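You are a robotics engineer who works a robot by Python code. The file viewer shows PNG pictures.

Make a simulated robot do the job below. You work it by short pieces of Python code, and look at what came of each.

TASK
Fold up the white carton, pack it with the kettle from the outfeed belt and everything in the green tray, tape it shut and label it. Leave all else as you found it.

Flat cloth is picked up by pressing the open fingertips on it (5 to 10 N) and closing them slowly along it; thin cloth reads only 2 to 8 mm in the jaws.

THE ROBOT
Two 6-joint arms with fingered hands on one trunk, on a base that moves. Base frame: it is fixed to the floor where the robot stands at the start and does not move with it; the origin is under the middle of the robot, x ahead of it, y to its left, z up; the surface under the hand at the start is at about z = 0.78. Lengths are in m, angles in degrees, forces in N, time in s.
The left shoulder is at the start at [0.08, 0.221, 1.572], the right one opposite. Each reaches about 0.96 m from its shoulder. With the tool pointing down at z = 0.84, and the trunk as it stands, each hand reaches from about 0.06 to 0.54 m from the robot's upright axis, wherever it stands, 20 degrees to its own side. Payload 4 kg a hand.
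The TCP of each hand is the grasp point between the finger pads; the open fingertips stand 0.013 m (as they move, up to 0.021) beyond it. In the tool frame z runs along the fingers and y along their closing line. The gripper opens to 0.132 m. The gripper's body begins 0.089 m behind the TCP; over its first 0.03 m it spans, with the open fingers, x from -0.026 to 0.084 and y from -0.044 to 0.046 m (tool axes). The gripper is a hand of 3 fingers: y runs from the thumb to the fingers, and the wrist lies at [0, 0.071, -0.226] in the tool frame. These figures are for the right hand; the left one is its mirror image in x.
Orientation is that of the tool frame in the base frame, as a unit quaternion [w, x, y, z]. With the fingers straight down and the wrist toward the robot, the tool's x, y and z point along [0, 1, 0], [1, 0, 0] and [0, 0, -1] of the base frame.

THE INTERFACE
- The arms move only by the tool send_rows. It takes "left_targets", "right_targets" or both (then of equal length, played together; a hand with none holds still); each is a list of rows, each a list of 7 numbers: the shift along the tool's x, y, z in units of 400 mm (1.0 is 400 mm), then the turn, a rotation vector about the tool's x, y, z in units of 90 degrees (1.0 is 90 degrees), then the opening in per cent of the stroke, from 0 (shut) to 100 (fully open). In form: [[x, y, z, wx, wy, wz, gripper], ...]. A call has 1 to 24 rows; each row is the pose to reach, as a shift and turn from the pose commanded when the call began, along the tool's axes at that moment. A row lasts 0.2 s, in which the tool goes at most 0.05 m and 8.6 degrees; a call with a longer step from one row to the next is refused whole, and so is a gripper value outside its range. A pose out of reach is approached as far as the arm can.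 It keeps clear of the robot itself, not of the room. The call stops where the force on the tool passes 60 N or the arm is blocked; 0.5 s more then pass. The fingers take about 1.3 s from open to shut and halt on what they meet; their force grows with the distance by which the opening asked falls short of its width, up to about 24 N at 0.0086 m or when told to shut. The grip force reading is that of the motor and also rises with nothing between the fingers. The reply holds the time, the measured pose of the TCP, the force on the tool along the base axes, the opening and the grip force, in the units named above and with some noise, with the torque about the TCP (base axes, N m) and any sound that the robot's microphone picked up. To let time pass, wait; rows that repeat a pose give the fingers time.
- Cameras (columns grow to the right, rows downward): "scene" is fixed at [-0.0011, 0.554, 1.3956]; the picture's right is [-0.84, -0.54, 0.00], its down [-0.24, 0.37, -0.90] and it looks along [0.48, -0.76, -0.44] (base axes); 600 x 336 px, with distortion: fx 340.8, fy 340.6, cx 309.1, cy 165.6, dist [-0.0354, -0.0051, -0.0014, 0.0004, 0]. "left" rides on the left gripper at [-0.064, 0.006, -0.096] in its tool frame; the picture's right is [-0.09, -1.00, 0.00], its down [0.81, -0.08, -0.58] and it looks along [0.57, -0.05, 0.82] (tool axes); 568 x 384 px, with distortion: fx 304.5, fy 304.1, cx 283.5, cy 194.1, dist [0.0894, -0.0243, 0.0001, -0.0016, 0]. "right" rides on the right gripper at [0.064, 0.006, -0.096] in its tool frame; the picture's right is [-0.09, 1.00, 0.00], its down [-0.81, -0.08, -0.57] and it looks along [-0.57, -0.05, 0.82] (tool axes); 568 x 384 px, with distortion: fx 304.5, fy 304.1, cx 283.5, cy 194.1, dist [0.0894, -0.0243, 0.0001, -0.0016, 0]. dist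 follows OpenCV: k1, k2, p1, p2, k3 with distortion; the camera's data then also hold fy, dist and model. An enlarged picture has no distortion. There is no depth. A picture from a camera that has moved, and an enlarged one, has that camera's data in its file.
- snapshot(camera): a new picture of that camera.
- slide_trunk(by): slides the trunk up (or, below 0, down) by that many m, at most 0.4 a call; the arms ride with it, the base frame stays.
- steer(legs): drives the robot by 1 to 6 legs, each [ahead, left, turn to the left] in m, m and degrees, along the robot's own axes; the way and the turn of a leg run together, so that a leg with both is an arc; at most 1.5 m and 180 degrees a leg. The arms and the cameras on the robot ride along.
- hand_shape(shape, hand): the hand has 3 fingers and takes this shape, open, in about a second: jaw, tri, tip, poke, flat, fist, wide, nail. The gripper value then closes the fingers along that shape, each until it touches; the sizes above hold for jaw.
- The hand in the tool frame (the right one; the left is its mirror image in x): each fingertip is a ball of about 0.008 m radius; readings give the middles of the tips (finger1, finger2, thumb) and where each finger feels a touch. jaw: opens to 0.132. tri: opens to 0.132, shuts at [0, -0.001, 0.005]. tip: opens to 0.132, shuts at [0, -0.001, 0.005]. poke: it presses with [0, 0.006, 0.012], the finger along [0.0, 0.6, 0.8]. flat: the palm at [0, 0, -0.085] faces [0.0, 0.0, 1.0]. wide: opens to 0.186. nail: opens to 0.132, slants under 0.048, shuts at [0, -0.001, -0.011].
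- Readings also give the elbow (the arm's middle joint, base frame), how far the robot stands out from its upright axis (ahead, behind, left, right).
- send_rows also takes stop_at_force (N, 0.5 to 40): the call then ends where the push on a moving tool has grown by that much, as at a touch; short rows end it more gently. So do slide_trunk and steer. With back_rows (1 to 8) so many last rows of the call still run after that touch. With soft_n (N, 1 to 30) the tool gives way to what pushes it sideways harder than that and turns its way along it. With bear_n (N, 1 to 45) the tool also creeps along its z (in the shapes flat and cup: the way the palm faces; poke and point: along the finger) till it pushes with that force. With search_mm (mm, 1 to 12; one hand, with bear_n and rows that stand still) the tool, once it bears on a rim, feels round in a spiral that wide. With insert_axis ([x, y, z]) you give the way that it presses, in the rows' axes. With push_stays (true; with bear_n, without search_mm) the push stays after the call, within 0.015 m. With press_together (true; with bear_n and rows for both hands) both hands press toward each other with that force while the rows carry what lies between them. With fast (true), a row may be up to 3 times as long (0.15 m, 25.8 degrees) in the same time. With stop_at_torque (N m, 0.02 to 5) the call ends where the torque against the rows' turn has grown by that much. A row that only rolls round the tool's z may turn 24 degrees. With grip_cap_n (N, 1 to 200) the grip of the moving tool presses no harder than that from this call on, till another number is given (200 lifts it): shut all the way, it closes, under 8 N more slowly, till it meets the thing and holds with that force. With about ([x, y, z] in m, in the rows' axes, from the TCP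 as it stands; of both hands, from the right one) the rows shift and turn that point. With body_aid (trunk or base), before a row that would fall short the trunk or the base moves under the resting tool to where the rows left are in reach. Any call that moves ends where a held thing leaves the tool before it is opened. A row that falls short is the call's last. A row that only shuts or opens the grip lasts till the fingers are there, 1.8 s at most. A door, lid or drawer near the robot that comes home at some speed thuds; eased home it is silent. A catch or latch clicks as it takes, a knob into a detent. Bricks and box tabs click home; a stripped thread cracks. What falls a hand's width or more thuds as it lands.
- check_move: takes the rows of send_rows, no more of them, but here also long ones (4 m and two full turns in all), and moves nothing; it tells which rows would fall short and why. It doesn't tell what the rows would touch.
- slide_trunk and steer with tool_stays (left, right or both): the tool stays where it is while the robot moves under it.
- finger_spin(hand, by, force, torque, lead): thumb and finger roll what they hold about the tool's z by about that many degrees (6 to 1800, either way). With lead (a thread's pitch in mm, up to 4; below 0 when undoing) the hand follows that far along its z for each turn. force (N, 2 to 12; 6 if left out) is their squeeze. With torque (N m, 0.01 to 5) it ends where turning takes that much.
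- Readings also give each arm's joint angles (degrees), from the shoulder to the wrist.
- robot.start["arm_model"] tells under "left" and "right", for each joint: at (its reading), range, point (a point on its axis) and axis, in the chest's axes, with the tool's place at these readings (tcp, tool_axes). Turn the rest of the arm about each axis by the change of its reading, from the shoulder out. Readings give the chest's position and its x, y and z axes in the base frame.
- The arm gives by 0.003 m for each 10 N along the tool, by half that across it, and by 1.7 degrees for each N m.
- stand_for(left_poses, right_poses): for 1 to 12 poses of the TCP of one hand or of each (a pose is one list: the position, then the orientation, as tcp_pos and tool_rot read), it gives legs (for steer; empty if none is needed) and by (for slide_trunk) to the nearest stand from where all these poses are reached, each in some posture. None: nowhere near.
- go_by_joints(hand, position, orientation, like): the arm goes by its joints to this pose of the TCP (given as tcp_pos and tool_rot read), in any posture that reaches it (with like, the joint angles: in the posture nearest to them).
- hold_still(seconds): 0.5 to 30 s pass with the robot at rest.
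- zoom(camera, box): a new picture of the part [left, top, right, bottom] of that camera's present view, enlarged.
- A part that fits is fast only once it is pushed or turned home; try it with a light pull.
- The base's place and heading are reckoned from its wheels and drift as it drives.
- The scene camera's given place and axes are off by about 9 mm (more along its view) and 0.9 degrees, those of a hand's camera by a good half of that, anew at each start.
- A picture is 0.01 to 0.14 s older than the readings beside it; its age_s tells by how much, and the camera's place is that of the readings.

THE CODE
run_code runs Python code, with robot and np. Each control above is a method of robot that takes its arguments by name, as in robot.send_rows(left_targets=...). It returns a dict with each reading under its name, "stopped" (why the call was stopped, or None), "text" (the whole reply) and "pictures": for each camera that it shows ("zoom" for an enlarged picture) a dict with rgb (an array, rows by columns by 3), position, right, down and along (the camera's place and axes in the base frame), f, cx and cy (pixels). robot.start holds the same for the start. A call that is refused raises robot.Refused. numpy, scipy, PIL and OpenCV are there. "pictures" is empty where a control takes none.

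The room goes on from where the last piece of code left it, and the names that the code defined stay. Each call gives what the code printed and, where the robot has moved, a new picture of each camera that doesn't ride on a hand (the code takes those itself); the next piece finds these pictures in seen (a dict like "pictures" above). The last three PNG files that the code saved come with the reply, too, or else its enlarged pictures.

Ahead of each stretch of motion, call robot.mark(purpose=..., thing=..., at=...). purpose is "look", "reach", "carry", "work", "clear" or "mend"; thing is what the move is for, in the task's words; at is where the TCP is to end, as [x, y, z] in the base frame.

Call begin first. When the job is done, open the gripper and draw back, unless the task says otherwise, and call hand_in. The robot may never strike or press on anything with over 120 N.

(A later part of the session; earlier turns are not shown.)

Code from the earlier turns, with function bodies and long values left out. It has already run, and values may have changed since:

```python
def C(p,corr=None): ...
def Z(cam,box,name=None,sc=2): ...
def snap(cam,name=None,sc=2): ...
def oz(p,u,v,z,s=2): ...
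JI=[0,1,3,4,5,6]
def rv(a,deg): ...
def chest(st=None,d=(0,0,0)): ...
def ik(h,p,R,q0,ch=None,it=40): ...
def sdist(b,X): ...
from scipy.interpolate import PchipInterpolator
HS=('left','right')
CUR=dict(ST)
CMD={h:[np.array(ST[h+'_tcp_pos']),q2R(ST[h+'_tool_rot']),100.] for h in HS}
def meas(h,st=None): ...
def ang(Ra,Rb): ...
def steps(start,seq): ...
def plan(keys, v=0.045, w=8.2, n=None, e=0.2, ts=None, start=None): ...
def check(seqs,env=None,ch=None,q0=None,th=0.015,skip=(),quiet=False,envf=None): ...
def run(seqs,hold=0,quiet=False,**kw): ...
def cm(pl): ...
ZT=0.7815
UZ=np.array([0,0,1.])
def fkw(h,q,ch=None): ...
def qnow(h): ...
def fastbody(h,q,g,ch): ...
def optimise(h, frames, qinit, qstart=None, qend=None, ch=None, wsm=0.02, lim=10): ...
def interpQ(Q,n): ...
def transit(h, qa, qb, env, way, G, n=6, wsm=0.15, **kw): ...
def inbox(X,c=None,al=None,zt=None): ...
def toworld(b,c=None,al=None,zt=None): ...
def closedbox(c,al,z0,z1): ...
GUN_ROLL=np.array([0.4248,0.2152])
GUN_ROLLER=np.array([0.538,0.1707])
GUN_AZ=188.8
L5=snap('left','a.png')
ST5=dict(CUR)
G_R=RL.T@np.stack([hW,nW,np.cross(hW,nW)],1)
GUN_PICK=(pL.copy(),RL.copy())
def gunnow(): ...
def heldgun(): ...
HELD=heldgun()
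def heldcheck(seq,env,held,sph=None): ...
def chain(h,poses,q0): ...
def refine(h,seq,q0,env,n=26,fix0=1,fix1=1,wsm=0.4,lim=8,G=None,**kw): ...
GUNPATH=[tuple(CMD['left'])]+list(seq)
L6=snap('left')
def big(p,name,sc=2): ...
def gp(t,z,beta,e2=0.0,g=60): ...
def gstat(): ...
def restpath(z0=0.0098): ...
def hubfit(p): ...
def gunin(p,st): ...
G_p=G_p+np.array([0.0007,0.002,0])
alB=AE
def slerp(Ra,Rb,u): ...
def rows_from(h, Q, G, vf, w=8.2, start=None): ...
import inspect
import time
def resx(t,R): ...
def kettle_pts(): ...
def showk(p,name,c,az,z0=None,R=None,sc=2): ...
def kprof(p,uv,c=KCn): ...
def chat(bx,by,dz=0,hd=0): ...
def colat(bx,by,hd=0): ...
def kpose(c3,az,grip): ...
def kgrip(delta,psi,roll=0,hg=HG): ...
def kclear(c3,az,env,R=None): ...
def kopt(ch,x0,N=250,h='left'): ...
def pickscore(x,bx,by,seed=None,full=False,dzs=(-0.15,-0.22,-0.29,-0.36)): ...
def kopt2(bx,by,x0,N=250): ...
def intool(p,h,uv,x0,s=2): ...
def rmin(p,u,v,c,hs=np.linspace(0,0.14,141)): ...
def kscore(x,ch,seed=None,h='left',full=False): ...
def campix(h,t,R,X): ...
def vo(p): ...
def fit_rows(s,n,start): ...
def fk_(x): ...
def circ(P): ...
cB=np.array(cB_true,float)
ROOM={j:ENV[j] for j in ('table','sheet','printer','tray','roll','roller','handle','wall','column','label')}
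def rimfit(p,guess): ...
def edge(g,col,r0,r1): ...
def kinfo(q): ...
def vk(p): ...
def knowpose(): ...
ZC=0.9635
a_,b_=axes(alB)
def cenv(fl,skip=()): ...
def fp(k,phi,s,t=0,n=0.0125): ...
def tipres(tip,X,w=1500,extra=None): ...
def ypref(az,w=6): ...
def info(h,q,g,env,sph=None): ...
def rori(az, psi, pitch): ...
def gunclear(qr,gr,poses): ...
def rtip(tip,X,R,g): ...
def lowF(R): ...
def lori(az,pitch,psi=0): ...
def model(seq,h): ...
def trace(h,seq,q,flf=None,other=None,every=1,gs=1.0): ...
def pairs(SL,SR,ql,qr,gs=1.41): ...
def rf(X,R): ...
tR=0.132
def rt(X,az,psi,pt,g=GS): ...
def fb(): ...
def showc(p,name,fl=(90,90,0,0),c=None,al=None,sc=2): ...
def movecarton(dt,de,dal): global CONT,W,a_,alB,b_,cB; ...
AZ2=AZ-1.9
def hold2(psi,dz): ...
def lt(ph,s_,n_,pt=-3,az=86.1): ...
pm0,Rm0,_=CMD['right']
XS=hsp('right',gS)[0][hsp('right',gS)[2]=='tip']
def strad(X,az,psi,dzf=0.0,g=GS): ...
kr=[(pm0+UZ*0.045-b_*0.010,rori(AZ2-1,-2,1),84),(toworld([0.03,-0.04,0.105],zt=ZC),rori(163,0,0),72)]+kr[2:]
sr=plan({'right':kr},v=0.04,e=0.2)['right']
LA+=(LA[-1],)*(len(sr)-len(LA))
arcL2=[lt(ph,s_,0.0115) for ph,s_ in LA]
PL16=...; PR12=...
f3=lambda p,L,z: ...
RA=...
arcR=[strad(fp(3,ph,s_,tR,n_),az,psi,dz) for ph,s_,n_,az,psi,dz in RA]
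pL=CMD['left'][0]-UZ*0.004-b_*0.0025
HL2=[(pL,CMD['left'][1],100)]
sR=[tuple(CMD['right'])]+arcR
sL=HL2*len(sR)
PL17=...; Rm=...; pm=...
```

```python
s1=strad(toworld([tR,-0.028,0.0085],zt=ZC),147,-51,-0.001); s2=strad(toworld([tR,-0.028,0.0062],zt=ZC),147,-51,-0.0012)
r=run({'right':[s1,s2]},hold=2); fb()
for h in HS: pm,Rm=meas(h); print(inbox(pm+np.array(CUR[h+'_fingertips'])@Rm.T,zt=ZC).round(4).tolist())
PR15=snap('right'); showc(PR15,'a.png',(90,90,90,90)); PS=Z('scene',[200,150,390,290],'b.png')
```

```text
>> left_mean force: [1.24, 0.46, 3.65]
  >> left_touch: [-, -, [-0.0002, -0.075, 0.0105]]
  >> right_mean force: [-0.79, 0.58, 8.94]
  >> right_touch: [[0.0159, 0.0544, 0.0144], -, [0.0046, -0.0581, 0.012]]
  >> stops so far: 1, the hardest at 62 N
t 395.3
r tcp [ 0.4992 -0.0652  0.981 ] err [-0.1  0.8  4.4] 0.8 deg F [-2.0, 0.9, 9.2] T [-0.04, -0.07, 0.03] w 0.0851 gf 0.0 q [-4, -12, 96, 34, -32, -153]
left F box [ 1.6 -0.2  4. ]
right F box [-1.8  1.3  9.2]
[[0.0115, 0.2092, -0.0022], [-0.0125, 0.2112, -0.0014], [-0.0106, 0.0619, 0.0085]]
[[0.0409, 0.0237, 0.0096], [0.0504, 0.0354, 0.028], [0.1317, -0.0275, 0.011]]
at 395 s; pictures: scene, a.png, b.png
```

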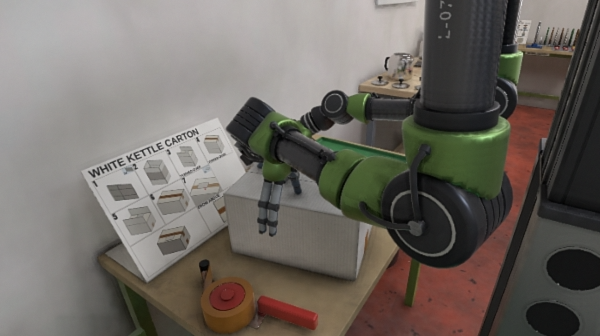

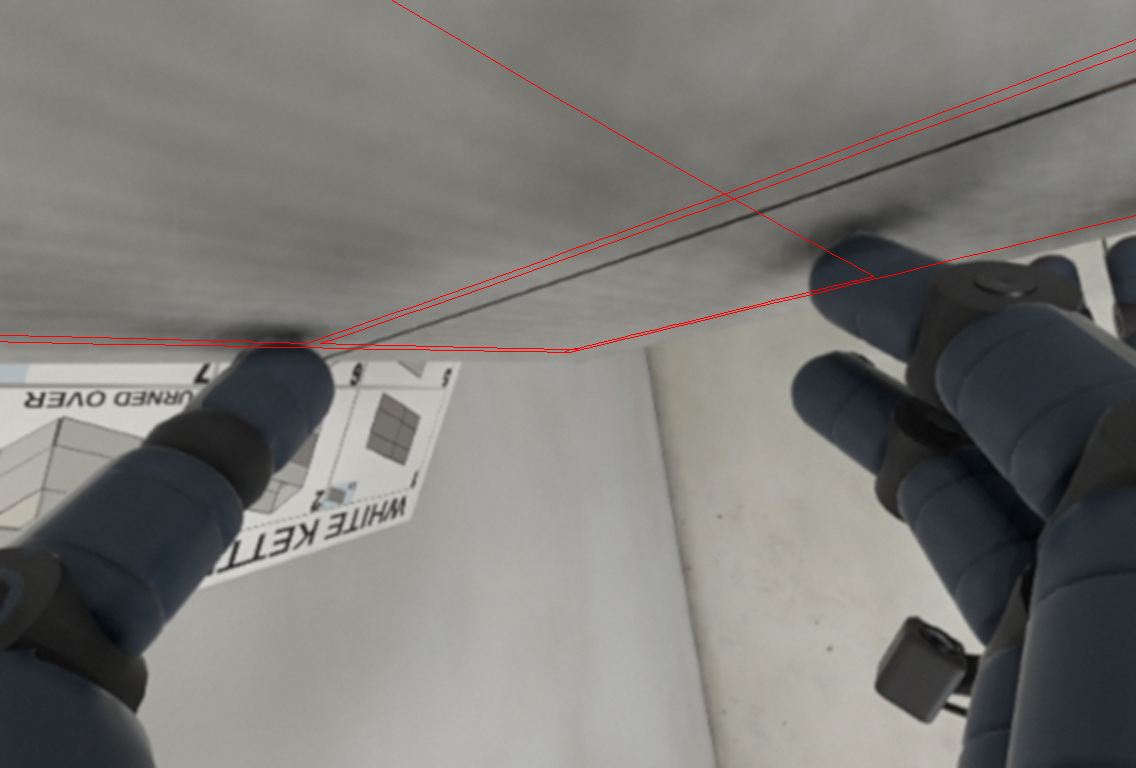

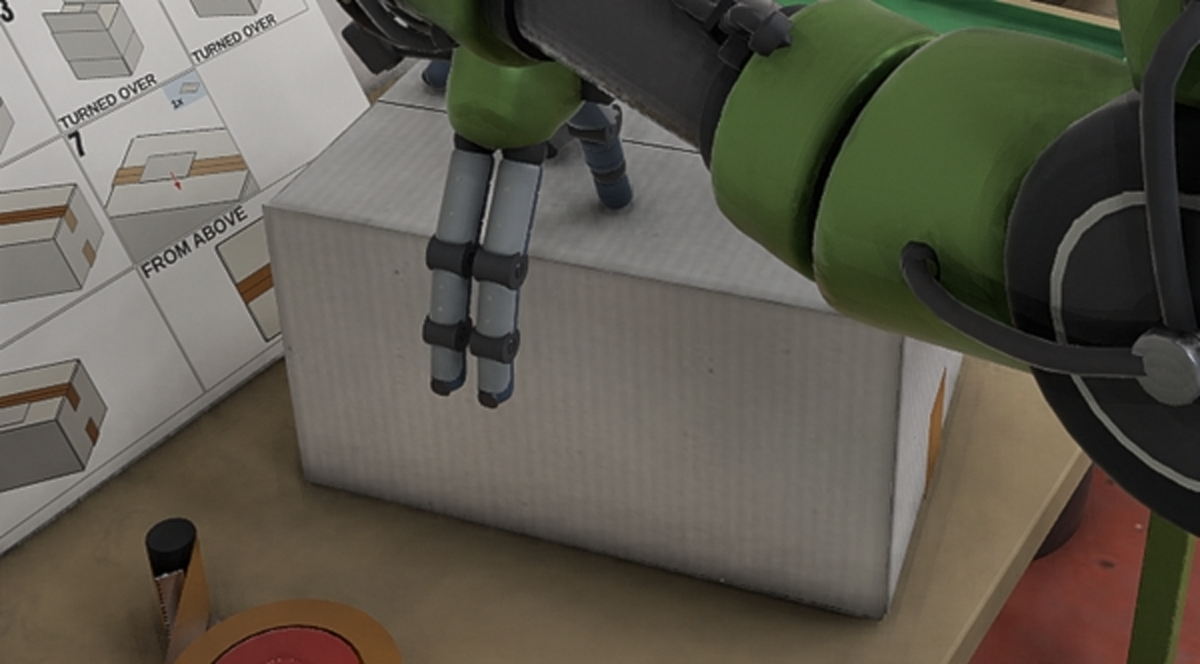

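```python
for h in HS:
    pm,Rm=meas(h); T_=[t for t in CUR[h+'_touch'] if t is not None]; print(h,inbox(pm+np.array(T_)@Rm.T,zt=ZC).round(4).tolist())
for z in (0.001,0.003,0.005): print(z,'seam R',f3(PR15,[(330,357),(760,212),(1136,80)],ZC+z),'far edge',f3(PR15,[(0,355),(575,362)],ZC+z))
print('scene seam',f3(PS,[(378,101),(447,112),(628,142),(697,154)],ZC+0.002),'corner',f3(PS,[(264,206)],ZC+0.002),'feet',f3(PS,[(304,481),(884,618)],ZT))
print('L',f3(PL17,[(607,752),(712,0)],ZC+0.001),f3(PL17,[(582,0),(568,412)],ZT),f3(PL17,[(930,740)],ZC+0.002))
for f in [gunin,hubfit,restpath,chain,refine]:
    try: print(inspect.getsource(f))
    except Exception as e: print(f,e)
print(type(GUNPATH),len(GUNPATH))
for s in GUNPATH[::3]: rp=s[0]+s[1]@G_p; Rw=s[1]@G_R; print(s[0].round(3),rp.round(3),Rw[:,0].round(2),Rw[:,2].round(2),round(s[2]))
```

```text
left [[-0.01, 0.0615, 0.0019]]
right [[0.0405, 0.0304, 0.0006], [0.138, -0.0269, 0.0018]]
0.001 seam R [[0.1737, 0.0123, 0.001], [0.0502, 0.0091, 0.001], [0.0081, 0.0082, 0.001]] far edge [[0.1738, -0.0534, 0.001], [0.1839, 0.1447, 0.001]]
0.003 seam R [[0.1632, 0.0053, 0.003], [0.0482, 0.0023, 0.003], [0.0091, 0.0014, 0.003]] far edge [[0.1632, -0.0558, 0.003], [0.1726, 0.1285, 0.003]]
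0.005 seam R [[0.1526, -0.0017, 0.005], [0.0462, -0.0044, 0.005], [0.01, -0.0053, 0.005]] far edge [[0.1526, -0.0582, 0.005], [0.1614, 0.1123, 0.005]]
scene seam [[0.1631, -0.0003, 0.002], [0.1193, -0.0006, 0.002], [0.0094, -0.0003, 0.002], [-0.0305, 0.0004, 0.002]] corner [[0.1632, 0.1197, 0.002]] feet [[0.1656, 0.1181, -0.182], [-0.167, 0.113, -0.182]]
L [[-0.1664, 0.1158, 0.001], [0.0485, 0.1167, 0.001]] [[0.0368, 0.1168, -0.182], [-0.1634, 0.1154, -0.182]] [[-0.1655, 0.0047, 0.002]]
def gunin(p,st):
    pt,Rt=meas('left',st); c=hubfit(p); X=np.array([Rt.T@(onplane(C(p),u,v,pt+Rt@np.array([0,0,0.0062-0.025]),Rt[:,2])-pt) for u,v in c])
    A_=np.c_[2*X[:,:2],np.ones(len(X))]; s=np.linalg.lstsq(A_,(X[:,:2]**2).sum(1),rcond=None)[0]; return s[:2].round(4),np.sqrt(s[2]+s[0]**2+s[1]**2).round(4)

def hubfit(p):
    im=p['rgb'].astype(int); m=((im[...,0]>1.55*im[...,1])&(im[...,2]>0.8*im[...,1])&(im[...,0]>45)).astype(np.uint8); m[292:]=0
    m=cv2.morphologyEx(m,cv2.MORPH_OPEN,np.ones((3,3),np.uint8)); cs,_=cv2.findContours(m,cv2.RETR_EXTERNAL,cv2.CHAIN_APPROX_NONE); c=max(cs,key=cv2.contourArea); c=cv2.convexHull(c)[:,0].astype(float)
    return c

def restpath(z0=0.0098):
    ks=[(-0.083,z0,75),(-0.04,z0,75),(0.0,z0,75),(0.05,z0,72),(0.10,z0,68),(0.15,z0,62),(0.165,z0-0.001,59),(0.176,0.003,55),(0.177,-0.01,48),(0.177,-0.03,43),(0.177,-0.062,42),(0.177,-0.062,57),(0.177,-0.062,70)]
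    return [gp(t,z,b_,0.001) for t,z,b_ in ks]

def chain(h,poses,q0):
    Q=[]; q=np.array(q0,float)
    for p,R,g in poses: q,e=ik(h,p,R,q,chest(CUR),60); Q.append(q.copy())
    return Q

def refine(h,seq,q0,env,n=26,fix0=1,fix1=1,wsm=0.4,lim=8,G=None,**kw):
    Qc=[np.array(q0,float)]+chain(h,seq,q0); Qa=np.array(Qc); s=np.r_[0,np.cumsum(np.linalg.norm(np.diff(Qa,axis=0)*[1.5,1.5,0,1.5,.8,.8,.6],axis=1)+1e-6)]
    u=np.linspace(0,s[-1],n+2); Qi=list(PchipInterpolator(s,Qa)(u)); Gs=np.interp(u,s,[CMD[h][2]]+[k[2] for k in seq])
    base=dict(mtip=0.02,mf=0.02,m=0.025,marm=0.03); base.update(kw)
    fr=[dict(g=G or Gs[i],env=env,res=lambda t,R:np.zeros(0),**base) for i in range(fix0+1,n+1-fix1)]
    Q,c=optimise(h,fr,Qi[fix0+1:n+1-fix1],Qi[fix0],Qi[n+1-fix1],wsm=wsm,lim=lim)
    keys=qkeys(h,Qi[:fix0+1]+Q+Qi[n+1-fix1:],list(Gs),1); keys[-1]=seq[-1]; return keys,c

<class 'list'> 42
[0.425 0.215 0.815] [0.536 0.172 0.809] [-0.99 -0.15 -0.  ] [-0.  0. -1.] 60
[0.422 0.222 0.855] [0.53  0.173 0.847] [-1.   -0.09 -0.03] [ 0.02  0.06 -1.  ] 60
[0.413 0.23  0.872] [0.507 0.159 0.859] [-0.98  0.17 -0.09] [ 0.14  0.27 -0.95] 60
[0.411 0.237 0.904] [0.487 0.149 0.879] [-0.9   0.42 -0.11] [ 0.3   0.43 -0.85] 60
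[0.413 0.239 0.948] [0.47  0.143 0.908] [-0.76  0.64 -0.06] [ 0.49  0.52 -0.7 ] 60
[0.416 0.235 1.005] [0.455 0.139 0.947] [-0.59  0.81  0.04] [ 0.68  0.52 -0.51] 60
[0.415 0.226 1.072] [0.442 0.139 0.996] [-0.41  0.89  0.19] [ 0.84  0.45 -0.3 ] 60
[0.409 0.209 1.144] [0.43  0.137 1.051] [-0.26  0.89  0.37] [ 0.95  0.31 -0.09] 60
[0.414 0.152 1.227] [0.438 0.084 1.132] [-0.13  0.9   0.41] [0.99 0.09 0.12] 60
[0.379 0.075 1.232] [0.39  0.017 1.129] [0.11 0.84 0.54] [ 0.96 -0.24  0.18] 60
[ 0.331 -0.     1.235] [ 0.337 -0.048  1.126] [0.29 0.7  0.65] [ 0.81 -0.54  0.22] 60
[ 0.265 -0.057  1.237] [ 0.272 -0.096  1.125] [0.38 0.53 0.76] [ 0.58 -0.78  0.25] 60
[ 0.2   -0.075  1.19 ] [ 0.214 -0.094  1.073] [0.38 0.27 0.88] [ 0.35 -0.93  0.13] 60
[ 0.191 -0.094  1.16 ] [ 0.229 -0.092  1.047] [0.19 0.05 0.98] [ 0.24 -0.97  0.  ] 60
at 395 s; pictures: none, as the robot has not moved
```

```python
movecarton(-0.0005,0.0005,0.3); ZS=0.9645; print(cB,alB); ch=chest(CUR)
envC={**ROOM,**closedbox(cB,alB,ZT,ZS+0.001)}; envC0={j:b for j,b in envC.items() if j not in('roll','roller','handle')}
sphR=fastbody('right',qnow('right'),66,ch)[2:4]
def ginfo(q,sph=None,env=None):
    env=env or envC0; t,R,A,r,n=fastbody('left',q,80,ch); D={j:(sdist(b,A)-r) for j,b in env.items()}; j=min(D,key=lambda j:D[j].min()); X=t+HELD[0]@R.T; nr=HELD[1]>0.015
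    D2={k_:(sdist(b,X[nr])-HELD[1][nr]).min() for k_,b in env.items()}; k_=min(D2,key=D2.get); s='q %s | %s %s %.3f | gun %s %.3f'%(q[JI].round().astype(int).tolist(),j,n[D[j].argmin()],D[j].min(),k_,D2[k_])
    if sph is not None: s+=' | R: arm %.3f gun %.3f'%((np.linalg.norm(A[:,None]-sph[0][None],axis=-1)-r[:,None]-sph[1][None]).min(),(np.linalg.norm(X[:,None]-sph[0][None],axis=-1)-HELD[1][:,None]-sph[1][None]).min())
    return s
for name,path in (('hi',[(-0.2,-0.06,79),(-0.18,-0.06,79),(-0.18,-0.03,79),(-0.18,0,79),(-0.165,0.01,77),(-0.14,0.01,75),(-0.11,0.01,75),(-0.08,0.01,75),(-0.04,0.01,75),(0,0.01,75),(0.05,0.01,72),(0.1,0.01,68),(0.15,0.01,62),(0.195,0.003,56),(0.195,-0.022,48),(0.1885,-0.064,44),(0.1885,-0.064,74)]),
                  ('lo',[(-0.18,-0.06,76),(-0.18,-0.03,75),(-0.18,0,73),(-0.165,0.01,71),(-0.14,0.01,68),(-0.11,0.01,66),(-0.08,0.01,65),(-0.04,0.01,65),(0,0.01,65),(0.05,0.01,65)])):
    q=np.array([-66,-40,0,104,-40,-15,0.]); print(name)
    for t_,z_,be in path:
        p_,R_,_=gp(t_,z_,be); q,e=ik('left',p_,R_,q,ch,80); print('  ',t_,z_,be,round(e,4),ginfo(q,sphR))
```

```text
[ 0.4136 -0.0813] 12.200000000000001
hi
   -0.2 -0.06 79 0.0 q [-84, -33, 101, -62, -29, 36] | carton thumb 0.028 | gun carton 0.040 | R: arm 0.055 gun 0.036
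   -0.18 -0.06 79 0.0001 q [-75, -33, 101, -57, -22, 26] | carton thumb 0.009 | gun carton 0.022 | R: arm 0.056 gun 0.038
   -0.18 -0.03 79 0.0 q [-75, -35, 108, -49, -25, 17] | carton tip 0.027 | gun carton 0.044 | R: arm 0.040 gun 0.033
   -0.18 0 79 0.0 q [-75, -37, 114, -42, -28, 10] | carton tip 0.055 | gun carton 0.071 | R: arm 0.032 gun 0.017
   -0.165 0.01 77 0.0 q [-66, -37, 116, -23, -24, -11] | carton tip 0.062 | gun carton 0.076 | R: arm 0.032 gun 0.018
   -0.14 0.01 75 0.0001 q [-53, -36, 116, 5, -24, -42] | carton tip 0.062 | gun carton 0.073 | R: arm 0.041 gun 0.027
   -0.11 0.01 75 0.0 q [-43, -34, 115, 22, -28, -63] | carton tip 0.062 | gun carton 0.071 | R: arm 0.048 gun 0.032
   -0.08 0.01 75 0.0 q [-35, -31, 113, 32, -33, -76] | carton tip 0.062 | gun carton 0.071 | R: arm 0.053 gun 0.034
   -0.04 0.01 75 0.0 q [-27, -26, 111, 39, -39, -86] | carton tip 0.062 | gun carton 0.071 | R: arm 0.052 gun 0.028
   0 0.01 75 0.0001 q [-21, -21, 108, 43, -44, -91] | carton tip 0.062 | gun carton 0.071 | R: arm 0.015 gun 0.010
   0.05 0.01 72 0.0002 q [-14, -14, 102, 45, -52, -93] | carton tip 0.062 | gun carton 0.074 | R: arm 0.007 gun -0.008
   0.1 0.01 68 0.0001 q [-10, -5, 95, 46, -59, -93] | carton tip 0.062 | gun carton 0.076 | R: arm 0.051 gun 0.015
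   0.15 0.01 62 0.0001 q [-6, 5, 84, 48, -65, -91] | carton tip 0.061 | gun carton 0.076 | R: arm 0.061 gun 0.003
   0.195 0.003 56 0.0001 q [-4, 15, 70, 50, -68, -92] | carton thumb 0.068 | gun carton 0.075 | R: arm 0.089 gun 0.043
   0.195 -0.022 48 0.0001 q [-3, 21, 56, 52, -69, -92] | carton thumb 0.055 | gun carton 0.055 | R: arm 0.084 gun 0.049
   0.1885 -0.064 44 0.0 q [-3, 28, 38, 56, -65, -100] | carton palm 0.036 | gun carton 0.019 | R: arm 0.079 gun 0.042
   0.1885 -0.064 74 0.0 q [-6, 9, 65, 58, -48, -116] | carton cam 0.003 | gun carton -0.002 | R: arm 0.050 gun 0.001
lo
   -0.18 -0.06 76 0.0 q [-71, -33, 102, -46, -19, 15] | carton thumb 0.005 | gun carton 0.019 | R: arm 0.055 gun 0.040
   -0.18 -0.03 75 0.0001 q [-69, -35, 109, -33, -21, 3] | carton tip 0.025 | gun carton 0.042 | R: arm 0.041 gun 0.032
   -0.18 0 73 0.0001 q [-67, -37, 115, -20, -24, -10] | carton tip 0.053 | gun carton 0.069 | R: arm 0.032 gun 0.019
   -0.165 0.01 71 0.0 q [-58, -37, 117, 0, -26, -32] | carton tip 0.062 | gun carton 0.076 | R: arm 0.035 gun 0.023
   -0.14 0.01 68 0.0 q [-46, -34, 116, 23, -31, -57] | carton tip 0.062 | gun carton 0.076 | R: arm 0.047 gun 0.028
   -0.11 0.01 66 0.0 q [-35, -31, 115, 34, -39, -70] | carton tip 0.061 | gun carton 0.076 | R: arm 0.053 gun 0.033
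   -0.08 0.01 65 0.0002 q [-28, -28, 113, 39, -45, -77] | carton tip 0.061 | gun carton 0.076 | R: arm 0.059 gun 0.030
   -0.04 0.01 65 0.0001 q [-22, -23, 110, 42, -51, -82] | carton tip 0.061 | gun carton 0.076 | R: arm 0.042 gun 0.028
   0 0.01 65 0.0 q [-17, -18, 106, 44, -55, -85] | carton tip 0.061 | gun carton 0.076 | R: arm 0.006 gun 0.010
   0.05 0.01 65 0.0 q [-12, -11, 101, 45, -59, -88] | carton tip 0.061 | gun carton 0.076 | R: arm 0.013 gun -0.008
at 395 s; pictures: none, as the robot has not moved
```

```python
p0,R0,_=CMD['left']; gpk,gR=GUN_PICK
kl=[(p0+UZ*0.018+b_*0.004,R0,100),(p0+UZ*0.025+b_*0.07,slerp(R0,gR,0.35),100),(gpk+np.array([-0.01,-0.005,0.135]),slerp(R0,gR,0.85),100),(gpk+UZ*0.085,gR,100)]
pl=plan({'left':kl},v=0.04,e=0.2); n=len(pl['left'])
pr_,Rr_,_=CMD['right']; sH=strad(toworld(inbox(pr_+Rr_@XS[0],zt=ZC)[0]-np.array([0,0,0.002]),zt=ZC),146.7,-51,-0.002)
pl['right']=[sH]*n; print(ang(sH[1],Rr_),sH[0]-pr_)
check({'left':pl['left']},env=envC,th=0.025)
if cm(pl):
    robot.mark(purpose='reach',thing='tape gun',at=[float(x) for x in gpk])
    r=run(pl); fb(); pm,Rm=meas('right'); print(inbox(pm+np.array(CUR['right_fingertips'])@Rm.T,zt=ZC).round(4).tolist())
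    PL18=snap('left','a.png'); PS=Z('scene',[200,150,390,290],'b.png')
```

```text
0.4382826627242767 [-0.      0.     -0.0024]
left 9 rows; margin (np.float64(29.4), 'J4', 3) ikerr 0.0000 dq 7 end [8, -13, 97, 32, -57, 125] {'carton': (0.015, 'tip', 0)}
  >> right_touch: [[0.0153, 0.0553, 0.0144], -, [0.0053, -0.0591, 0.0134]]
  >> stops so far: 1, the hardest at 62 N
t 398.5
l tcp [0.4258 0.2151 0.8999] err [ 0.9  0.3 -0.3] 0.4 deg F [-0.3, -0.3, -0.5] T [0.01, 0.02, -0.02] w 0.132 gf 0.2 q [8, -13, 98, 32, -57, 125]
r tcp [ 0.5006 -0.066   0.9822] err [1.3 0.  8. ] 0.9 deg F [1.4, 0.1, 14.3] T [0.11, 0.07, -0.09] w 0.0891 gf 0.0 q [-4, -12, 96, 34, -32, -154]
left F box [-0.4 -0.2 -0.5]
right F box [ 1.4 -0.2 14.3]
[[0.0426, 0.0231, 0.0097], [0.0524, 0.0338, 0.0289], [0.1351, -0.0308, 0.0122]]
at 399 s; pictures: scene, a.png, b.png
```

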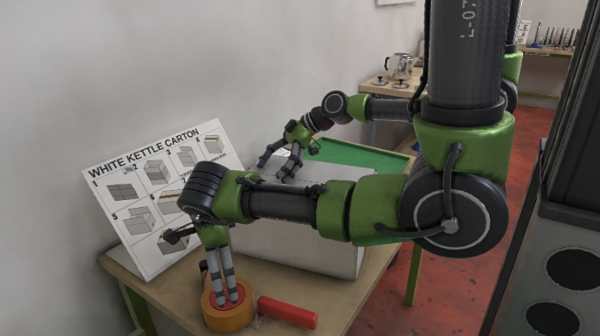

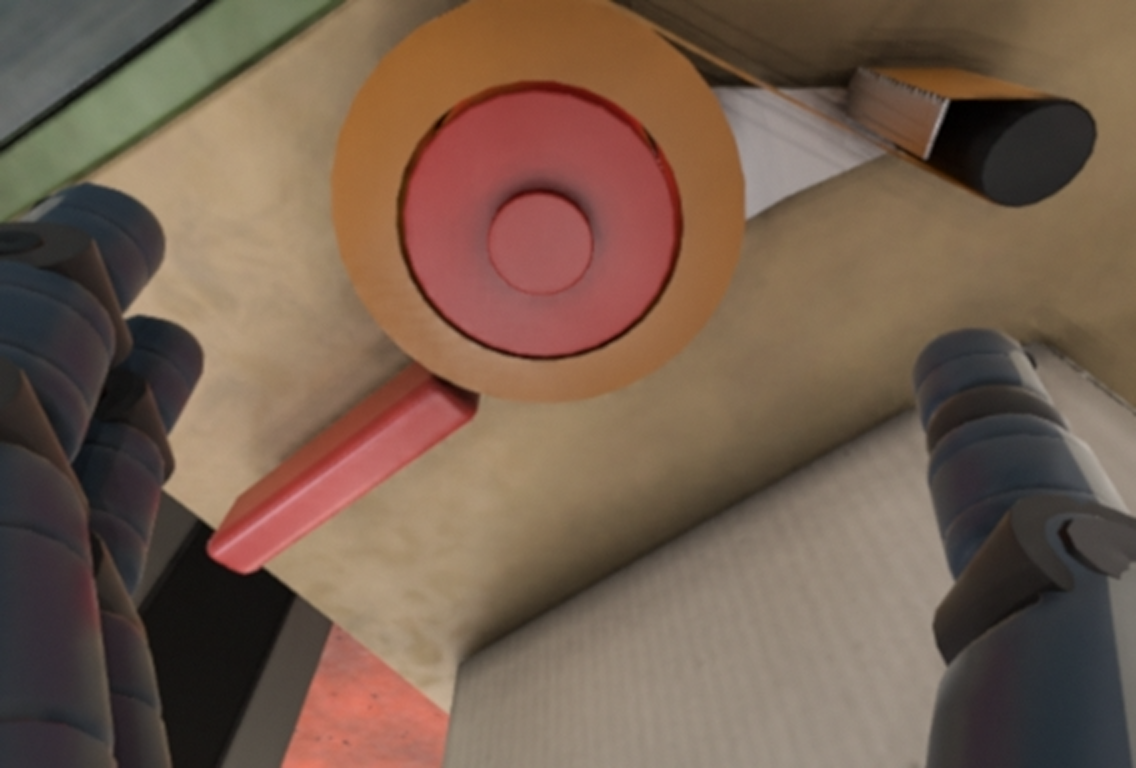

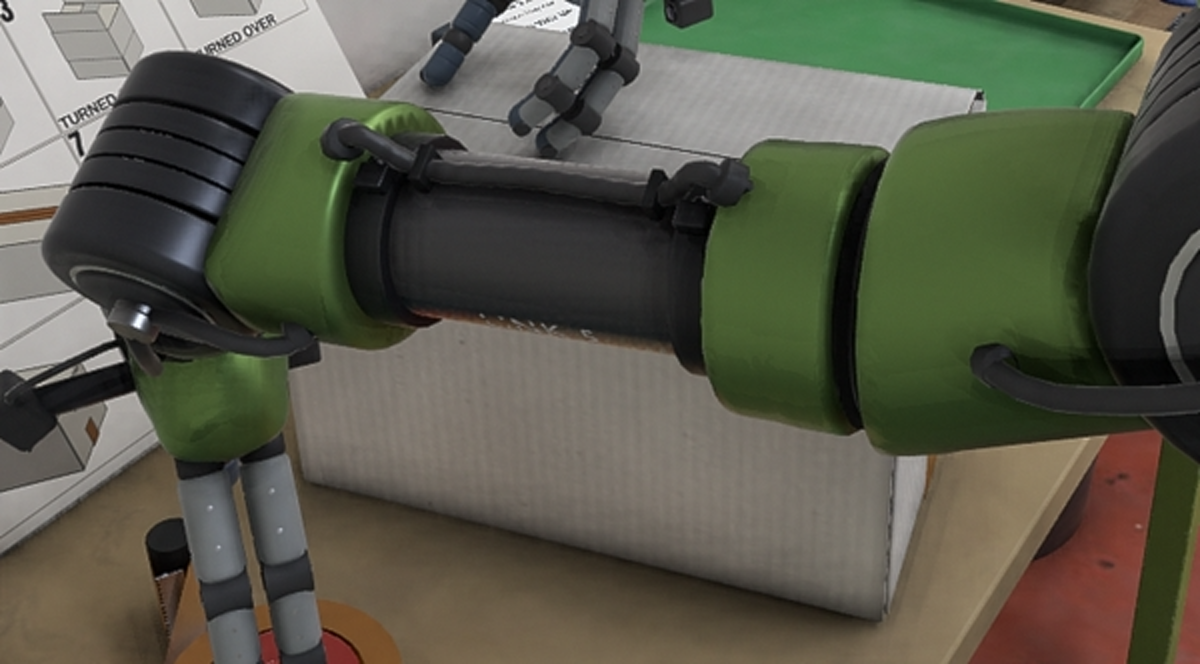

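```python
c=hubfit(PL18); zt_=0.834
hub=[(404,220),(430,135),(480,98),(540,87),(605,103),(655,150),(679,225),(660,295),(610,342),(545,356),(480,340),(425,295)]
hc=circ(np.array([oz(PL18,u,v,zt_) for u,v in hub])); print('hub',hc)
rol=oz(PL18,1037,152,0.834); print('roller',rol,np.linalg.norm(rol[:2]-hc[:2]))
h1,h2=oz(PL18,452,393,0.826),oz(PL18,230,557,0.826); print('handle',h1,h2,np.degrees(np.arctan2(*(h2-h1)[1::-1])))
hubT=G_p+G_R@np.array([0.1065,0.063,0]); print('model hub',gpk+gR@hubT,'roller',gpk+gR@G_p,'handle az',np.degrees(np.arctan2(*(gR@G_R[:,0])[1::-1])),hubT)
print('az hub->roller',np.degrees(np.arctan2(*(rol[:2]-hc[:2])[::-1])),np.degrees(np.arctan2(*((gR@G_p)-(gR@hubT))[1::-1])))
print(GUN_ROLL,GUN_ROLLER,GUN_AZ)
```

```text
hub [0.4186 0.2132 0.0365 0.0004]
roller [0.5323 0.1707 0.834 ] 0.12135824666467607
handle [0.3638 0.1811 0.826 ] [0.2437 0.1608 0.826 ] -170.43582275114082
model hub [0.4209 0.2182 0.8088] roller [0.5358 0.1722 0.8088] handle az -171.2 [-0.0003  0.0052  0.0064]
az hub->roller -20.52065066169131 -21.806407031509465
[0.4248 0.2152] [0.538  0.1707] 188.8
at 399 s; pictures: none, as the robot has not moved
```

```python
gR2=rv(UZ,1.0)@gR; gpk2=np.r_[hc[:2]+np.array([0.001,0.001]),0]-gR2@hubT; gpk2[2]=gpk[2]; print(gpk2-gpk)
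pl=plan({'left':[(gpk2+UZ*0.04,gR2,100),(gpk2,gR2,96)]},v=0.025,e=0.3); pl['left']+=[(gpk2,gR2,80),(gpk2,gR2,70),(gpk2,gR2,60),(gpk2,gR2,60),(gpk2,gR2,60)]
r=run(pl); fb(); PL19=snap('left','a.png'); print(gunin(PL19,CUR))
try: print('earlier',gunin(L6,None))
except Exception as e: print(e)
```

```text
[-0.0012 -0.0039  0.    ]
  >> left_mean force: [0.48, -0.27, -0.1]
  >> left_touch: [[-0.0103, 0.0542, 0.0058], [0.0108, 0.055, 0.006], [0.0015, -0.0502, 0.0052]]
  >> right_mean force: [-0.58, 0.79, 14.21]
  >> right_touch: [[0.0156, 0.0536, 0.0128], -, [0.0048, -0.0555, 0.0138]]
  >> stops so far: 1, the hardest at 62 N
t 402.0
l tcp [0.4248 0.2121 0.8128] err [ 1.1  1.2 -2.4] 0.5 deg F [1.5, -0.1, 0.4] T [0.06, 0.09, -0.02] w 0.1047 gf 24.7 q [7, -9, 78, 37, -44, 116]
left F box [ 1.4 -0.4  0.4]
right F box [-0.4  0.3 14.5]
(array([0.0057, 0.0007]), np.float64(0.0377))
earlier (array([-529.0677,    2.8511]), np.float64(529.521))
at 402 s; pictures: scene, a.png
```

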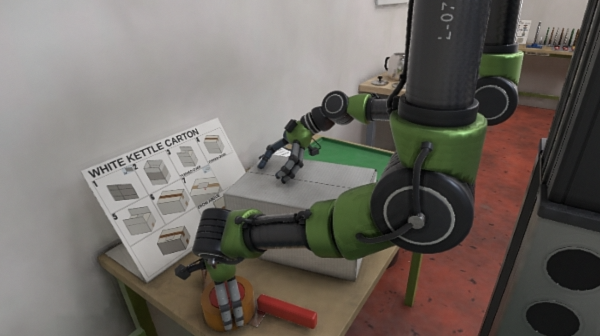

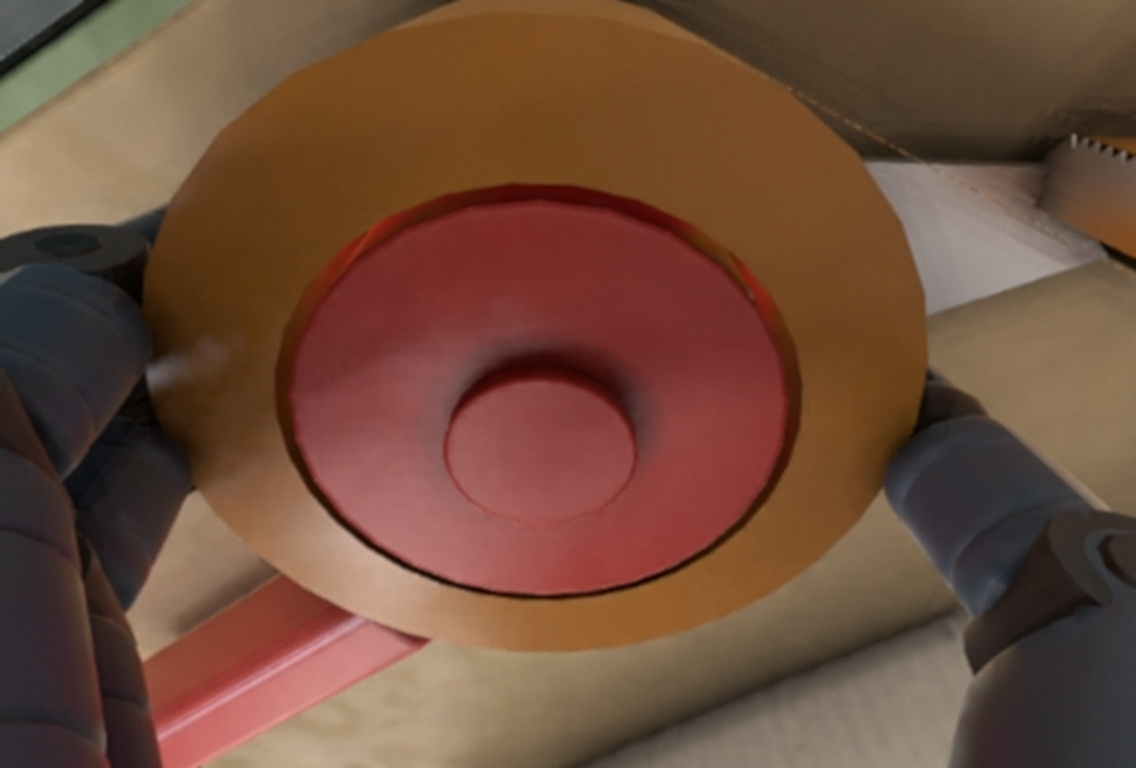

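```python
for nm in ('L4','L5','L6'):
    p_=globals()[nm]; print(nm,C(p_)['position'])
print(gunin(L5,ST5),meas('left',ST5)[0])
big(L5,'a.png'); big(L6,'b.png')
```

```text
L4 [0.4537 0.2654 0.9759]
L5 [0.4554 0.2636 0.9086]
L6 [ 0.12   -0.0163  1.1072]
(array([0.0008, 0.0008]), np.float64(0.0366)) [0.4249 0.2148 0.8152]
at 402 s; pictures: a.png, b.png
```

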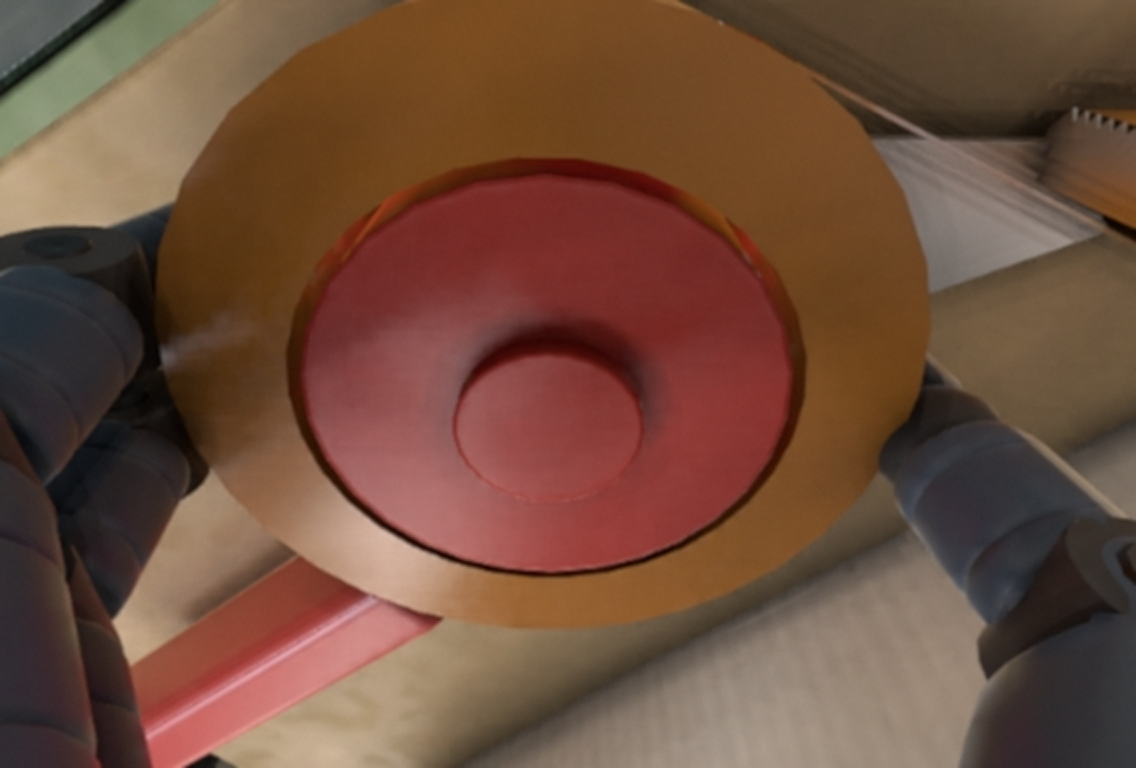

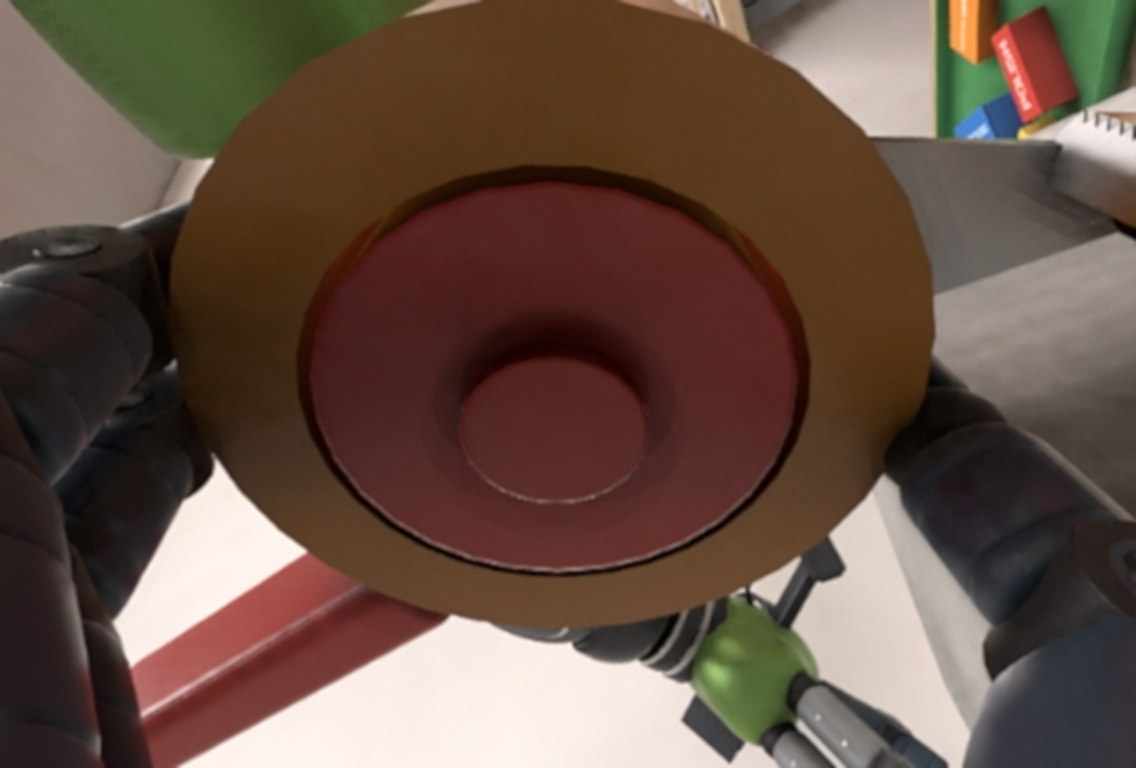

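```python
G_p_old=G_p.copy(); G_p=np.array([-0.0277,-0.1167,0.0039]); HELD=heldgun(); ch=chest(CUR)
GUN_BACK=(np.array(CMD['left'][0]),CMD['left'][1].copy()); print(gunnow()[0])
sphR=fastbody('right',qnow('right'),66,ch)[2:4]
p_,R_,_=gp(-0.205,-0.060,79,0.0); qs,e=ik('left',p_,R_,np.array([-84,-33,0,101,-62,-29,36.]),ch,80); print(ginfo(qs,sphR))
p0,R0,_=CMD['left']; qa=ik('left',p0+UZ*0.035,R0,qnow('left'),ch)[0]
way=[[0.37,0.225,0.91],[0.28,0.18,0.98],[0.20,0.08,1.02],[0.165,-0.04,1.025]]
t0=time.time(); Q,Gs=transit('left',qa,qs,envC0,way,[80,80],n=10,wsm=0.25,held=HELD,mheld=0.035,sph=sphR); print(time.time()-t0)
for q in Q:
    t_,R_=fkw('left',q); print(t_.round(3),(t_+R_@G_p).round(3),ginfo(q,sphR))
```

```text
[0.5362 0.1678 0.8081]
q [-87, -33, 101, -63, -32, 38] | carton thumb 0.037 | gun carton 0.046 | R: arm 0.052 gun 0.034
2.979520082473755
[0.424 0.211 0.85 ] [0.535 0.167 0.846] q [7, -11, 86, 34, -49, 121] | table tip 0.056 | gun table 0.037 | R: arm 0.204 gun 0.222
[0.408 0.209 0.857] [0.503 0.137 0.844] q [-2, -15, 91, 22, -49, 115] | table tip 0.055 | gun table 0.035 | R: arm 0.173 gun 0.198
[0.392 0.208 0.871] [0.464 0.117 0.841] q [-11, -19, 96, 10, -48, 109] | table tip 0.058 | gun table 0.041 | R: arm 0.162 gun 0.177
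[0.376 0.205 0.889] [0.421 0.106 0.839] q [-20, -24, 99, -1, -48, 103] | table tip 0.065 | gun table 0.055 | R: arm 0.169 gun 0.171
[0.361 0.199 0.909] [0.379 0.103 0.839] q [-29, -29, 102, -11, -48, 96] | table tip 0.075 | gun table 0.073 | R: arm 0.161 gun 0.183
[0.356 0.183 0.937] [0.352 0.101 0.849] q [-38, -34, 105, -22, -48, 90] | carton cam 0.070 | gun carton 0.102 | R: arm 0.171 gun 0.186
[0.354 0.152 0.972] [0.338 0.092 0.869] q [-47, -37, 107, -32, -46, 83] | carton cam 0.066 | gun carton 0.072 | R: arm 0.191 gun 0.152
[0.346 0.112 1.01 ] [0.332 0.075 0.896] q [-55, -40, 110, -42, -44, 76] | carton cam 0.069 | gun carton 0.043 | R: arm 0.171 gun 0.126
[ 0.338 -0.032  1.126] [ 0.341 -0.08   1.016] q [-64, -36, 116, -53, -33, 70] | carton thumb 0.084 | gun carton 0.107 | R: arm 0.092 gun 0.063
[ 0.276 -0.088  1.13 ] [ 0.283 -0.127  1.017] q [-73, -37, 115, -58, -28, 63] | carton thumb 0.086 | gun carton 0.112 | R: arm 0.076 gun 0.034
[ 0.191 -0.115  1.062] [ 0.203 -0.132  0.943] q [-83, -36, 107, -58, -24, 50] | carton tip 0.047 | gun carton 0.060 | R: arm 0.045 gun 0.035
[ 0.171 -0.129  1.017] [ 0.213 -0.125  0.905] q [-87, -33, 101, -63, -32, 38] | carton thumb 0.037 | gun carton 0.046 | R: arm 0.052 gun 0.034
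at 402 s; pictures: none, as the robot has not moved
```

```python
def gunpath(qa,qb,RW,n=16,wp=25,wsm=0.25,sph=None,env=None,mheld=0.03):
    env=env or envC0; Qs=interpQ([qa,qb],n+2); ra,rb=[fkw('left',q)[0]+fkw('left',q)[1]@G_p for q in (qa,qb)]; Pw=np.array([ra]+list(RW)+[rb]); s=np.r_[0,np.cumsum(np.linalg.norm(np.diff(Pw,axis=0),axis=1))]
    P=PchipInterpolator(s/s[-1],Pw)(np.linspace(0,1,n+2)); Qi=[]; fr=[]
    for i in range(1,n+1):
        R=fkw('left',Qs[i])[1]; Qi.append(ik('left',P[i]-R@G_p,R,Qs[i],chest(CUR),60)[0])
        F=dict(g=80,env=env,res=lambda t,R,X=P[i]:(t+R@G_p-X)*wp,mtip=0.025,mf=0.025,m=0.03,marm=0.03,held=HELD,mheld=mheld)
        if sph is not None: F['sph']=sph
        fr.append(F)
    Q,c=optimise('left',fr,Qi,qa,qb,wsm=wsm,lim=8); return [qa]+Q+[qb]
RW=[[0.47,0.14,0.875],[0.39,0.105,0.935],[0.315,0.05,1.0],[0.255,-0.03,1.01],[0.215,-0.095,0.985],[0.205,-0.12,0.945]]
Q=gunpath(qa,qs,RW,n=16,wp=60,sph=sphR)
for q in Q:
    t_,R_=fkw('left',q); rp=t_+R_@G_p; print(t_.round(3),inbox(rp,zt=ZS)[0].round(3),'%.3f'%(sdist(envC['carton'],rp[None])[0]-0.03),ginfo(q,sphR))
```

```text
[0.424 0.211 0.85 ] [ 0.171  0.217 -0.118] 0.069 q [7, -11, 86, 34, -49, 121] | table tip 0.056 | gun table 0.037 | R: arm 0.204 gun 0.222
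[0.404 0.213 0.858] [ 0.142  0.21  -0.111] 0.062 q [2, -17, 92, 28, -45, 117] | table tip 0.062 | gun table 0.032 | R: arm 0.189 gun 0.207
[0.386 0.215 0.873] [ 0.113  0.204 -0.098] 0.057 q [-3, -22, 98, 21, -41, 113] | column arm 0.048 | gun table 0.030 | R: arm 0.185 gun 0.185
[0.372 0.218 0.894] [ 0.085  0.199 -0.082] 0.052 q [-9, -28, 103, 14, -37, 108] | column arm 0.054 | gun table 0.039 | R: arm 0.191 gun 0.166
[0.361 0.218 0.92 ] [ 0.058  0.194 -0.063] 0.047 q [-14, -33, 107, 7, -34, 104] | column arm 0.074 | gun table 0.059 | R: arm 0.193 gun 0.150
[0.352 0.214 0.949] [ 0.031  0.188 -0.043] 0.041 q [-19, -37, 111, 1, -30, 100] | column arm 0.099 | gun table 0.095 | R: arm 0.197 gun 0.140
[0.345 0.204 0.98 ] [ 0.005  0.18  -0.022] 0.033 q [-25, -42, 114, -6, -27, 95] | carton thumb 0.105 | gun carton 0.128 | R: arm 0.200 gun 0.136
[0.34  0.189 1.013] [-0.019  0.17   0.   ] 0.023 q [-30, -46, 117, -12, -24, 91] | carton thumb 0.105 | gun carton 0.120 | R: arm 0.193 gun 0.129
[0.333 0.168 1.045] [-0.043  0.159  0.02 ] 0.016 q [-36, -49, 120, -19, -22, 86] | carton tip 0.098 | gun carton 0.113 | R: arm 0.187 gun 0.127
[0.326 0.141 1.076] [-0.066  0.144  0.039] 0.016 q [-42, -51, 122, -25, -20, 82] | carton tip 0.094 | gun carton 0.107 | R: arm 0.181 gun 0.129
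[0.315 0.103 1.092] [-0.092  0.121  0.045] 0.015 q [-48, -52, 122, -30, -18, 77] | carton tip 0.083 | gun carton 0.097 | R: arm 0.173 gun 0.134
[0.3   0.064 1.102] [-0.118  0.1    0.045] 0.014 q [-55, -51, 122, -34, -18, 72] | carton tip 0.077 | gun carton 0.091 | R: arm 0.169 gun 0.143
[0.281 0.022 1.112] [-0.143  0.076  0.046] 0.015 q [-61, -50, 121, -39, -18, 66] | carton thumb 0.079 | gun carton 0.094 | R: arm 0.166 gun 0.141
[ 0.256 -0.021  1.118] [-0.171  0.049  0.045] 0.014 q [-68, -47, 119, -44, -17, 61] | carton thumb 0.078 | gun carton 0.099 | R: arm 0.141 gun 0.102
[ 0.224 -0.06   1.11 ] [-0.199  0.026  0.032] 0.015 q [-74, -44, 116, -49, -18, 55] | carton thumb 0.072 | gun carton 0.092 | R: arm 0.105 gun 0.066
[ 0.2   -0.09   1.084] [-0.212  0.013  0.002] 0.016 q [-79, -40, 112, -53, -21, 49] | carton thumb 0.058 | gun carton 0.074 | R: arm 0.067 gun 0.046
[ 0.184 -0.113  1.053] [-0.211  0.004 -0.03 ] 0.015 q [-83, -36, 107, -58, -26, 44] | carton tip 0.043 | gun carton 0.056 | R: arm 0.050 gun 0.038
[ 0.171 -0.129  1.017] [-0.205  0.    -0.06 ] 0.008 q [-87, -33, 101, -63, -32, 38] | carton thumb 0.037 | gun carton 0.046 | R: arm 0.052 gun 0.034
at 402 s; pictures: none, as the robot has not moved
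```

```python
Q=gunpath(qa,qs,RW,n=16,wp=60,sph=sphR,mheld=0.04)
sq=[(p0+UZ*0.008,R0,60),(p0+UZ*0.035,R0,60)]+rows_from('left',Q,60,lambda p:0.036,w=7.5); sq[-1]=gp(-0.205,-0.060,79,0.0)
check({'left':[(p,R,80) for p,R,g in sq]},env=envC0,th=0.03); heldcheck(sq[1:],envC0,HELD,sphR); print(len(sq),steps(tuple(CMD['left']),sq))
if cm({'left':sq}):
    robot.mark(purpose='carry',thing='tape gun to the near end wall of the white carton',at=[float(x) for x in sq[-1][0]])
    r=run({'left':sq}); gstat(); PL20=snap('left','a.png'); print(gunin(PL20,CUR)); PS=Z('scene',[280,140,440,290],'b.png')
```

```text
left 34 rows; margin (np.float64(13.5), 'J2', 20) ikerr 0.0002 dq 6 end [-87, -33, 101, -63, -32, 38] {'table': (0.029, 'tip', 0)}
arms 0.049 ('tip/fore', 32)
held {'table': (0.037, 0), 'sheet': (0.11, 0), 'printer': (0.447, 32), 'tray': (0.333, 32), 'wall': (0.306, 0), 'column': (0.194, 32), 'label': (0.419, 32), 'carton': (0.024, 32), 'arm': (0.034, 32)}
34 (np.float64(0.028179487937987736), np.float64(7.434162230717818))
  >> left_touch: [[-0.0104, 0.0543, 0.0063], [0.0106, 0.055, 0.0065], [0.0017, -0.0501, 0.0054]]
  >> right_touch: [[0.0156, 0.054, 0.0129], -, [0.0039, -0.0559, 0.0131]]
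  >> stops so far: 1, the hardest at 62 N
  >> left_touch: [[-0.0097, 0.0546, 0.0058], [0.0108, 0.0543, 0.0061], [0.0007, -0.0507, 0.0038]]
  >> right_touch: [[0.0164, 0.0541, 0.0122], -, [0.0049, -0.0563, 0.0142]]
  >> stops so far: 1, the hardest at 62 N
t 410.0
l tcp [ 0.1715 -0.131   1.016 ] err [ 0.1 -1.5 -0.9] 0.4 deg F [0.1, -0.2, -3.9] T [0.07, 0.04, 0.0] w 0.1021 gf 24.3 q [-89, -33, 102, -63, -34, 38]
roller [-0.2049 -0.0008 -0.0608] beta 79.1 F box [ 0.1 -0.2 -3.9] T [0.07, 0.04, 0.0] | right F box [-0.9  0.5 14.1]
(array([0.0071, 0.0034]), np.float64(0.0379))
at 410 s; pictures: scene, a.png, b.png
```

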